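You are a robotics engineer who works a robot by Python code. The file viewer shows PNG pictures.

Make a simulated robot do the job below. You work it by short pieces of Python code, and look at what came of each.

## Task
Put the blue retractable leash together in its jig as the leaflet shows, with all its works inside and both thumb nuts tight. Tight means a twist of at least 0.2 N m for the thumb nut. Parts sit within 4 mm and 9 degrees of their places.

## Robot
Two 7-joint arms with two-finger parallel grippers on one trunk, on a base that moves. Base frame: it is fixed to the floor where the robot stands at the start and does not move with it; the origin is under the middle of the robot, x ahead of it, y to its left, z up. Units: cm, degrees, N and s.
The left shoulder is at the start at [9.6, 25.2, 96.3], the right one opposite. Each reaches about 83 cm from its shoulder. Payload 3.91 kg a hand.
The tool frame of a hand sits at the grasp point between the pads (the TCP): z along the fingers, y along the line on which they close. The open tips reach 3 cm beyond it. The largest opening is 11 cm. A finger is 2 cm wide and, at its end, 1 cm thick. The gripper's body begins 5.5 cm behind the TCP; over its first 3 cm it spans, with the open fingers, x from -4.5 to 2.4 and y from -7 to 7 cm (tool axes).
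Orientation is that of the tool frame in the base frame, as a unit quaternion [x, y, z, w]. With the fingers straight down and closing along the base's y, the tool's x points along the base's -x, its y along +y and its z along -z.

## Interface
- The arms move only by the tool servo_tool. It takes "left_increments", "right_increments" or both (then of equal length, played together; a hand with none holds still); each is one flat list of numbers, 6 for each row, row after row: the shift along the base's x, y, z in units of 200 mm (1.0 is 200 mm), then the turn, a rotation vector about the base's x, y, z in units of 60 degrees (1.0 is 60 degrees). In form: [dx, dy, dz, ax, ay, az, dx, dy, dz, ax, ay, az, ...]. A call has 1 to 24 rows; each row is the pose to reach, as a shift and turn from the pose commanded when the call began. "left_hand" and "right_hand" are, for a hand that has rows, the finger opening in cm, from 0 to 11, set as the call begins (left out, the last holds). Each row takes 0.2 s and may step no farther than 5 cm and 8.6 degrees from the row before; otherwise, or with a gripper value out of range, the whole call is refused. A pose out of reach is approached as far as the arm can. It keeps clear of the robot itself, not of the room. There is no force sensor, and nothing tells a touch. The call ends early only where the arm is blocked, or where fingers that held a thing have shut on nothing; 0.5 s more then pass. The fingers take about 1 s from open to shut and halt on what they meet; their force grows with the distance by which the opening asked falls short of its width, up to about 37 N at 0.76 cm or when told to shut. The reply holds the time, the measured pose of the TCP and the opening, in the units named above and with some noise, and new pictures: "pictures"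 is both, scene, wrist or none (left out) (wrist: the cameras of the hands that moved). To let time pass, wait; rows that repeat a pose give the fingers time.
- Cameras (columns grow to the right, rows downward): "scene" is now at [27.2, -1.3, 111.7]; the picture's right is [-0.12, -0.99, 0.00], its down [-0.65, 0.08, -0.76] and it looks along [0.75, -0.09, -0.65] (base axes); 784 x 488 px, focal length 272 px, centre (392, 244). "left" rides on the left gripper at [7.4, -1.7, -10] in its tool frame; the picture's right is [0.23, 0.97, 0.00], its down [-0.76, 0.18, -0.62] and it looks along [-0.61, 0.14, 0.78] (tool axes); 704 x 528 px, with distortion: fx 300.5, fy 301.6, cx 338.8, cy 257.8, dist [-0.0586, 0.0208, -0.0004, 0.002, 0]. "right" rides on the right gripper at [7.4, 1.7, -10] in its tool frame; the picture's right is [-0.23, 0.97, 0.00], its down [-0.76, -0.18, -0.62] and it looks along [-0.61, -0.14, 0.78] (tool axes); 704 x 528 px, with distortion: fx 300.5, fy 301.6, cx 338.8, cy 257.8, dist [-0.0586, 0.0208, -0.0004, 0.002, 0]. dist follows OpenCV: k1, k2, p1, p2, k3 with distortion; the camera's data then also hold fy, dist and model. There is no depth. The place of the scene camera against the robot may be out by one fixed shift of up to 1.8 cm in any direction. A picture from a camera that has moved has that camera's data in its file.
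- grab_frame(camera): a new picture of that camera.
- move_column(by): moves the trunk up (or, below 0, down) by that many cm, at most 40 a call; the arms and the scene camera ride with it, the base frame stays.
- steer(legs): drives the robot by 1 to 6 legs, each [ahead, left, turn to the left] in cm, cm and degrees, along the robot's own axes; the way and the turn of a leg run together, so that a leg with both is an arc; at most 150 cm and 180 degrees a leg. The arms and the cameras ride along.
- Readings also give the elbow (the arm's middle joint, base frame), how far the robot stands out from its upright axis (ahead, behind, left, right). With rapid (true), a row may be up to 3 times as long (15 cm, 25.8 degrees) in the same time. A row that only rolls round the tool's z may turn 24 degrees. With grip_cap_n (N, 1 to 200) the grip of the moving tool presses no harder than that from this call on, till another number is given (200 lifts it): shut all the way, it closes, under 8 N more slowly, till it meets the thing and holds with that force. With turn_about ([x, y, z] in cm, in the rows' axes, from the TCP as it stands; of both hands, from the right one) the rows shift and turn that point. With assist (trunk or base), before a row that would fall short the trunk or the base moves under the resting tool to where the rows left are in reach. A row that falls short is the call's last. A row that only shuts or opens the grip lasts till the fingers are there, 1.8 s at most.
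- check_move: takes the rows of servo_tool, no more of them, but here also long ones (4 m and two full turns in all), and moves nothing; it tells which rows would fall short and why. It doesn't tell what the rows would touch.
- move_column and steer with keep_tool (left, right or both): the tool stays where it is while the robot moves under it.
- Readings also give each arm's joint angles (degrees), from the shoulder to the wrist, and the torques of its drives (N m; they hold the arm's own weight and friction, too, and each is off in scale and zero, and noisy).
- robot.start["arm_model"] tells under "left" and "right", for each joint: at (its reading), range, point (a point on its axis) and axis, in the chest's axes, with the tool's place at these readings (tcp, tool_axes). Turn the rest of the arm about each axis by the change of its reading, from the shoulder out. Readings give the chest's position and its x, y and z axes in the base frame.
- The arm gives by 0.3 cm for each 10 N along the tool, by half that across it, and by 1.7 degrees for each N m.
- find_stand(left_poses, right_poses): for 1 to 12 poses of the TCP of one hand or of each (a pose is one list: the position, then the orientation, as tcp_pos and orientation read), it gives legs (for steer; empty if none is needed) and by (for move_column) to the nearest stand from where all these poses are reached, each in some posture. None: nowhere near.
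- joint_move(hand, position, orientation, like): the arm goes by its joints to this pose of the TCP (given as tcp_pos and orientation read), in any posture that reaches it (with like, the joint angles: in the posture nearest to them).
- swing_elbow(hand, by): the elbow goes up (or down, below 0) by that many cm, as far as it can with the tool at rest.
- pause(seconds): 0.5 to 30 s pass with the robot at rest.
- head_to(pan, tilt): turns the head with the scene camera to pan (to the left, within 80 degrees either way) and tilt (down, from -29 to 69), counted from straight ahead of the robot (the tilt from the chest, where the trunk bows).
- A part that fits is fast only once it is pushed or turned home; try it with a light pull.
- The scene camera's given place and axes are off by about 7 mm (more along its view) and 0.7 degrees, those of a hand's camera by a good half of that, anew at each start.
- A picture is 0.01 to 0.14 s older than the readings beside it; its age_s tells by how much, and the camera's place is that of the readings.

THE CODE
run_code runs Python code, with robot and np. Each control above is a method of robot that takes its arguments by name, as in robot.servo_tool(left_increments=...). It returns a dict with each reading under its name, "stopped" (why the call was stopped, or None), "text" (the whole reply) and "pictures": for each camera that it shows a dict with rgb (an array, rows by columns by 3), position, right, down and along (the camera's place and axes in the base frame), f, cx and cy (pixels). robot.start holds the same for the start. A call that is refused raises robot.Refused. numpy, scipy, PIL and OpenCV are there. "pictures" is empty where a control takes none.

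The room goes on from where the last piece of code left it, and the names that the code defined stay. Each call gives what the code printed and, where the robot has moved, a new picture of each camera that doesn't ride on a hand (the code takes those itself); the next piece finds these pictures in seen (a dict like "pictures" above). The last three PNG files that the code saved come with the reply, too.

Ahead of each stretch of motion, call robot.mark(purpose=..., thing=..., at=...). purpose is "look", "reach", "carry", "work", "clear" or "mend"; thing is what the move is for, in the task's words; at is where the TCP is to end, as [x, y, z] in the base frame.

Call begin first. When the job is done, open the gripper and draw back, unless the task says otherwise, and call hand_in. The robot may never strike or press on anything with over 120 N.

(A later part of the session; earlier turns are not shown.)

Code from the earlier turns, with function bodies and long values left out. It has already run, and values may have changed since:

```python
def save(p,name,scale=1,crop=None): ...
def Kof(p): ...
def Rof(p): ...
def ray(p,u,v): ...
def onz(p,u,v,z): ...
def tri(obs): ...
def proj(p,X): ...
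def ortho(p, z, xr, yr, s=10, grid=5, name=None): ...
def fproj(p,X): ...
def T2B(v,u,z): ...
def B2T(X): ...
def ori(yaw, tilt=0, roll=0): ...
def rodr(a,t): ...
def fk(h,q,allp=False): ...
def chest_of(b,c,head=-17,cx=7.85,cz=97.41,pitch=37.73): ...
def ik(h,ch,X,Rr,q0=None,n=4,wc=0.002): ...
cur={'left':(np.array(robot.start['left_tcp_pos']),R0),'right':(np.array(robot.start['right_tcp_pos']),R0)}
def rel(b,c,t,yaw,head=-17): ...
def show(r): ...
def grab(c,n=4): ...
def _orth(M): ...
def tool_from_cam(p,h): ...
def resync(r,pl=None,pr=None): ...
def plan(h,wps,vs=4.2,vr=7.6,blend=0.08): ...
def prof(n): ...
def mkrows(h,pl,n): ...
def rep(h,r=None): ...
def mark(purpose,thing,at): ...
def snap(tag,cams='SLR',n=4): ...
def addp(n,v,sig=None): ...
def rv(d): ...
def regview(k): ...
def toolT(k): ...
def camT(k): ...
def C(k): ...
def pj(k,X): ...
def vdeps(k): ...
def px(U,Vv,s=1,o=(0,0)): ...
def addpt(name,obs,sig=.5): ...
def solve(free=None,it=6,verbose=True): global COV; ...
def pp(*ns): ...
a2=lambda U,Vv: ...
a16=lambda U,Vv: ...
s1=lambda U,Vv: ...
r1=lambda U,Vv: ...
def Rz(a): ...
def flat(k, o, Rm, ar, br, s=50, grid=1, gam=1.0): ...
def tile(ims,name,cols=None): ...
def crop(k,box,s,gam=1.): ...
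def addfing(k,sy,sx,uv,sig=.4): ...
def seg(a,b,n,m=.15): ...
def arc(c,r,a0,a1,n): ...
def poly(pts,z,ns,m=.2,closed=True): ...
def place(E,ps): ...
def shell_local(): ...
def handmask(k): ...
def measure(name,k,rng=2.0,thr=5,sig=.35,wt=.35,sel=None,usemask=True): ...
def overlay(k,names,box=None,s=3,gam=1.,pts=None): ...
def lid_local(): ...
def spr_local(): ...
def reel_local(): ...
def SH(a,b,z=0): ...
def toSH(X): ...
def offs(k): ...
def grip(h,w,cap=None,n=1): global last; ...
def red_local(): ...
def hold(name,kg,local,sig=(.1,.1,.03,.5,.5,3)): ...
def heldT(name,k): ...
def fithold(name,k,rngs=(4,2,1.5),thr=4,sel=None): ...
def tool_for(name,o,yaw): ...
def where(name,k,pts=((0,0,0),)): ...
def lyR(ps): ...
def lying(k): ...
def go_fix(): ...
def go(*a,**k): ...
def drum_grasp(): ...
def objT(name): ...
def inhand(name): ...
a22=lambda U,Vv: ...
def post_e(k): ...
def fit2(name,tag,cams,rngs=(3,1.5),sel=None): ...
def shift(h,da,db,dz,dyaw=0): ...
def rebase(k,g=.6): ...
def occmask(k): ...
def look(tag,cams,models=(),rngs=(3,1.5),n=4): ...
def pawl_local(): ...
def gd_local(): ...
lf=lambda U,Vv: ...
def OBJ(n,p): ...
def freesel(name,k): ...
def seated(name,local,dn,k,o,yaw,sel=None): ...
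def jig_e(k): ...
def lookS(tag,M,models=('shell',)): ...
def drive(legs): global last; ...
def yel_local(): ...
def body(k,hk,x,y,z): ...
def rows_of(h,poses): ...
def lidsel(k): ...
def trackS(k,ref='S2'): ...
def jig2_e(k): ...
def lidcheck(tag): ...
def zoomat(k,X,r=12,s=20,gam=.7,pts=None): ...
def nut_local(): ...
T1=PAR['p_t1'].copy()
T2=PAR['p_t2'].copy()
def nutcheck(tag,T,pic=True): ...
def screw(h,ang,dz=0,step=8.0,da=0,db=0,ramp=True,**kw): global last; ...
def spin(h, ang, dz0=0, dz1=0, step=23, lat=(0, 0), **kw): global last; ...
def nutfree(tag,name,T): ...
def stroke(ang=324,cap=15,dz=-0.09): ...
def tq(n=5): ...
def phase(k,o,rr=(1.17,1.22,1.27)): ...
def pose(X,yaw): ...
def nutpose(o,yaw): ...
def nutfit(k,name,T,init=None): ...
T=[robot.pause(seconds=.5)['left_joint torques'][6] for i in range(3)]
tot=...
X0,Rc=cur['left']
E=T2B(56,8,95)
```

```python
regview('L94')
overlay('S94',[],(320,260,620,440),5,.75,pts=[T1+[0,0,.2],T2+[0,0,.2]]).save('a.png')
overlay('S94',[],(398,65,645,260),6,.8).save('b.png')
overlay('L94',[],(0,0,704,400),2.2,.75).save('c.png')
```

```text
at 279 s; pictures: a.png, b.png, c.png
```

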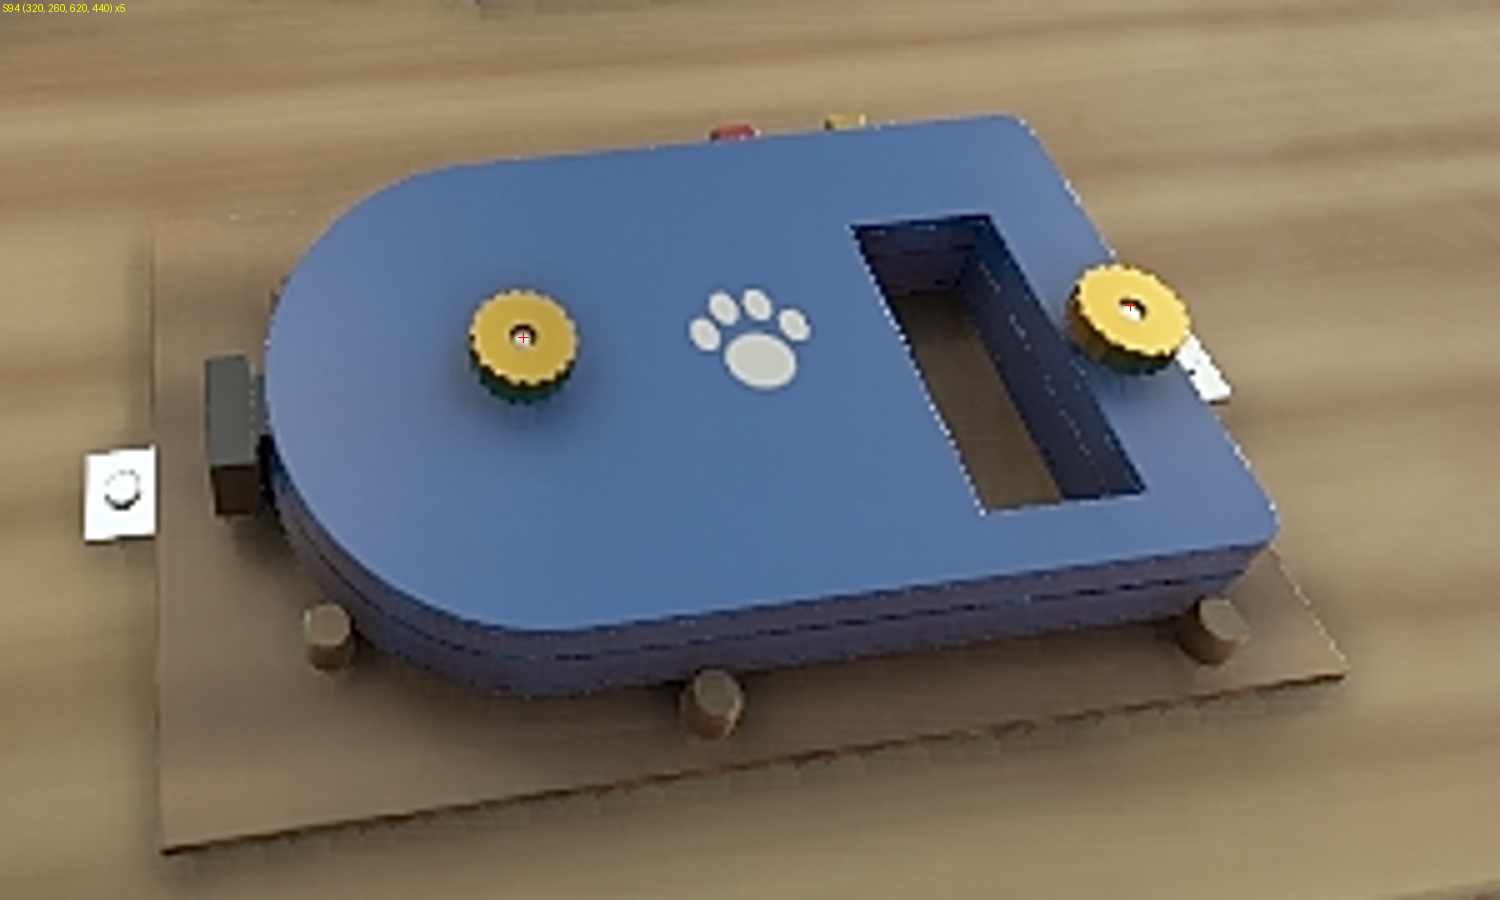

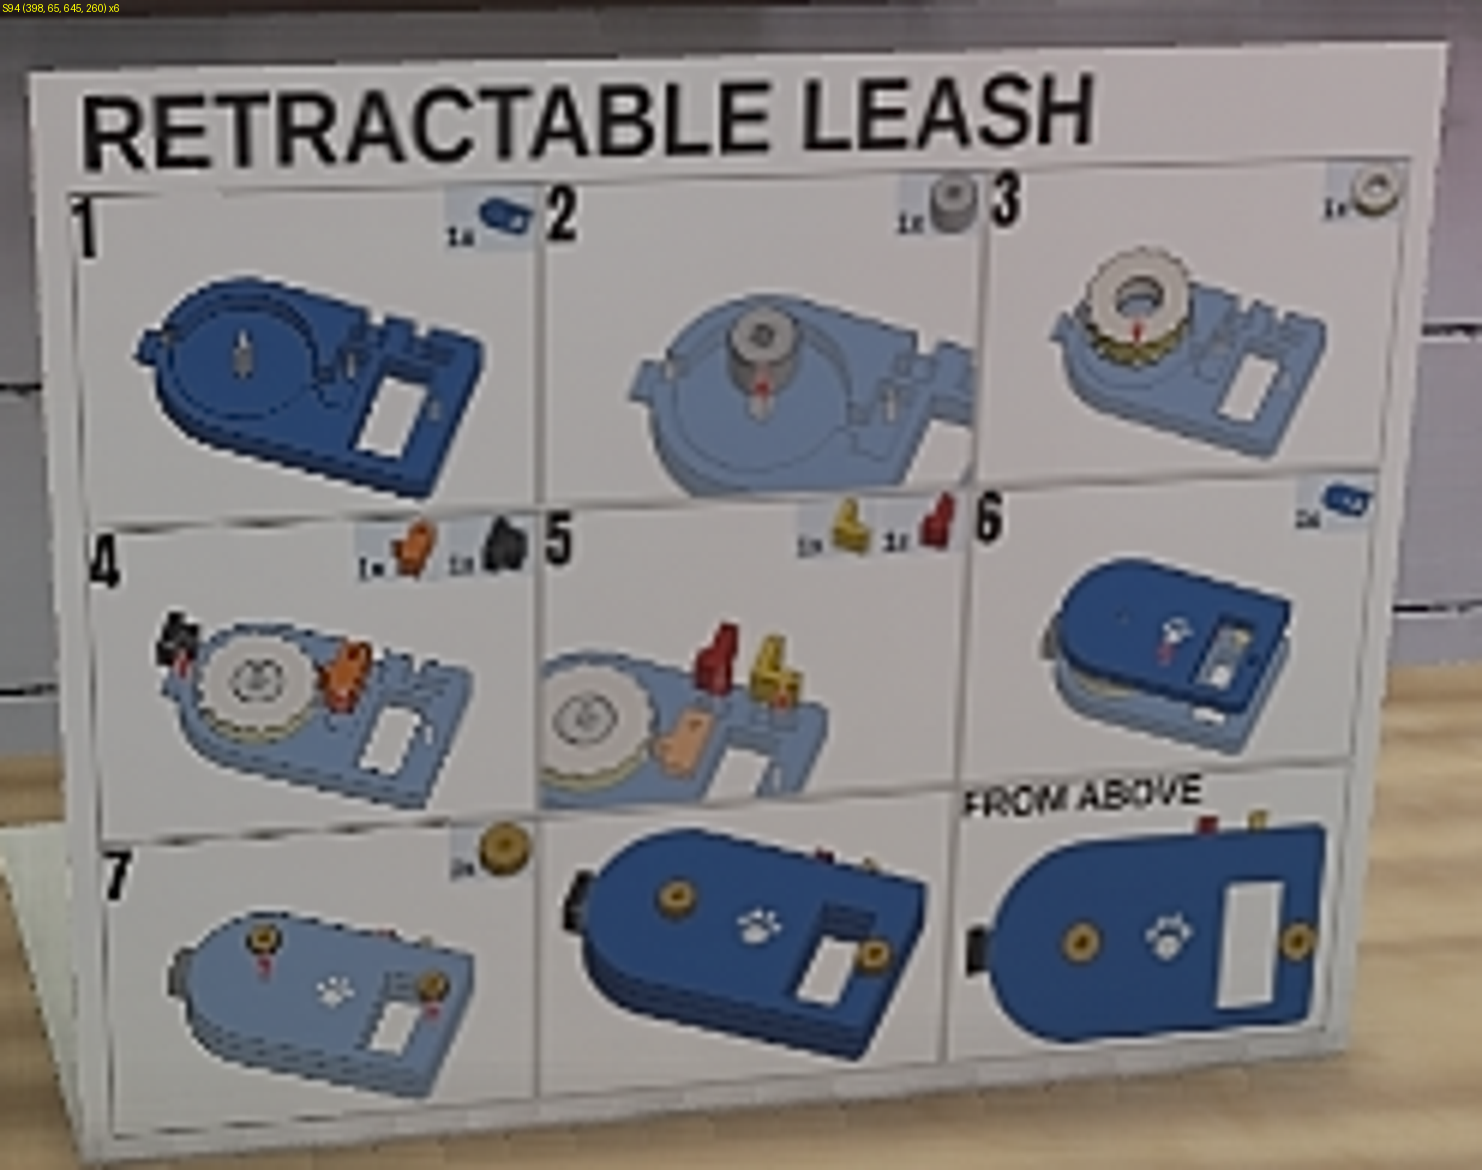

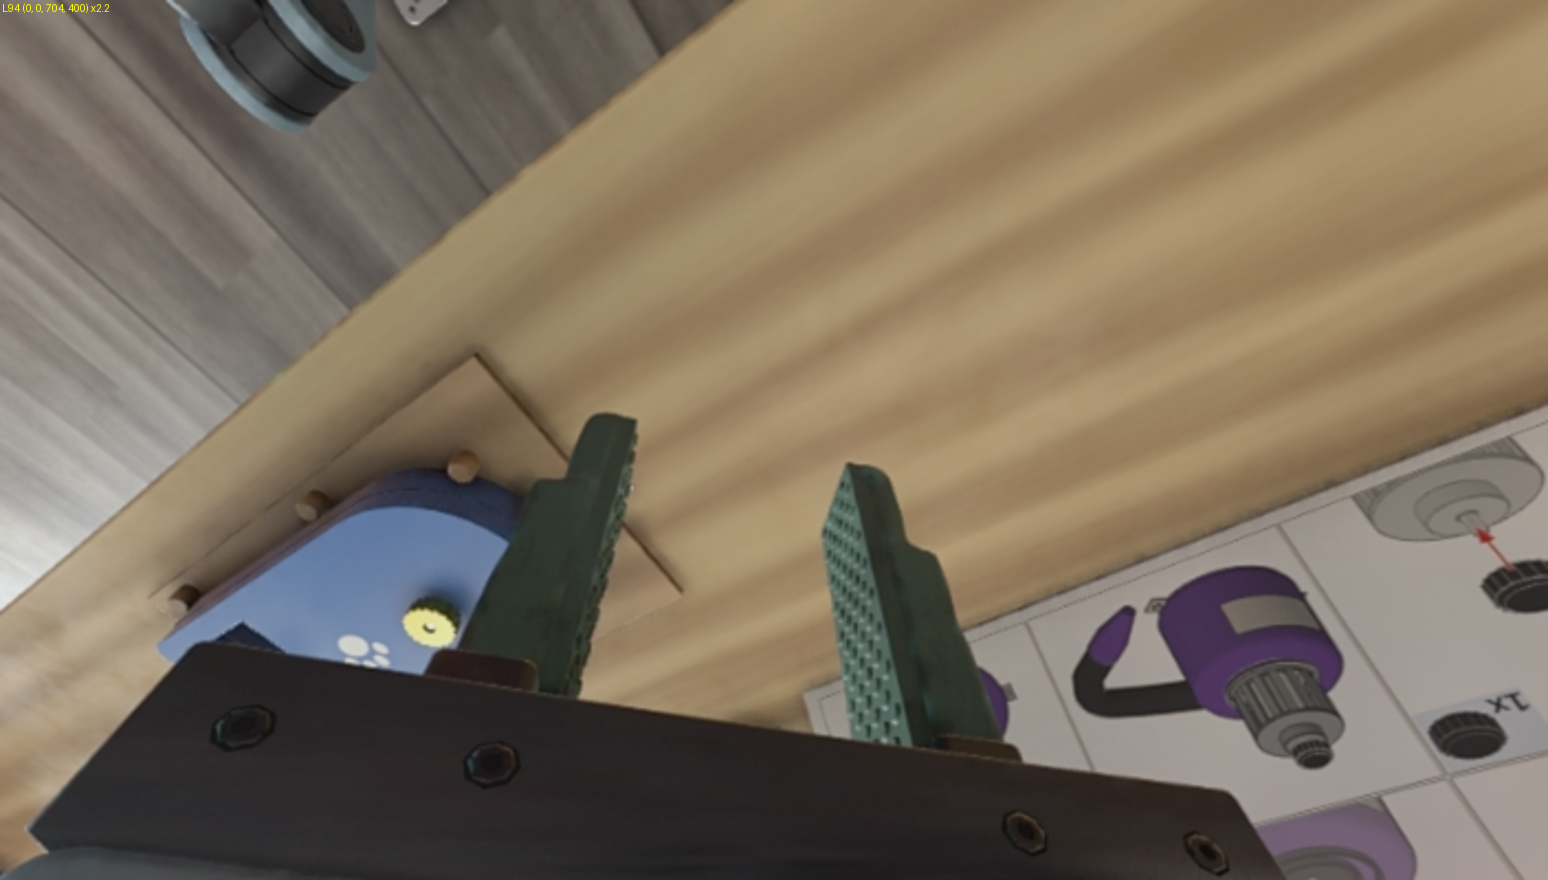

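Request:
hand_in()

```text
Handed in.
```

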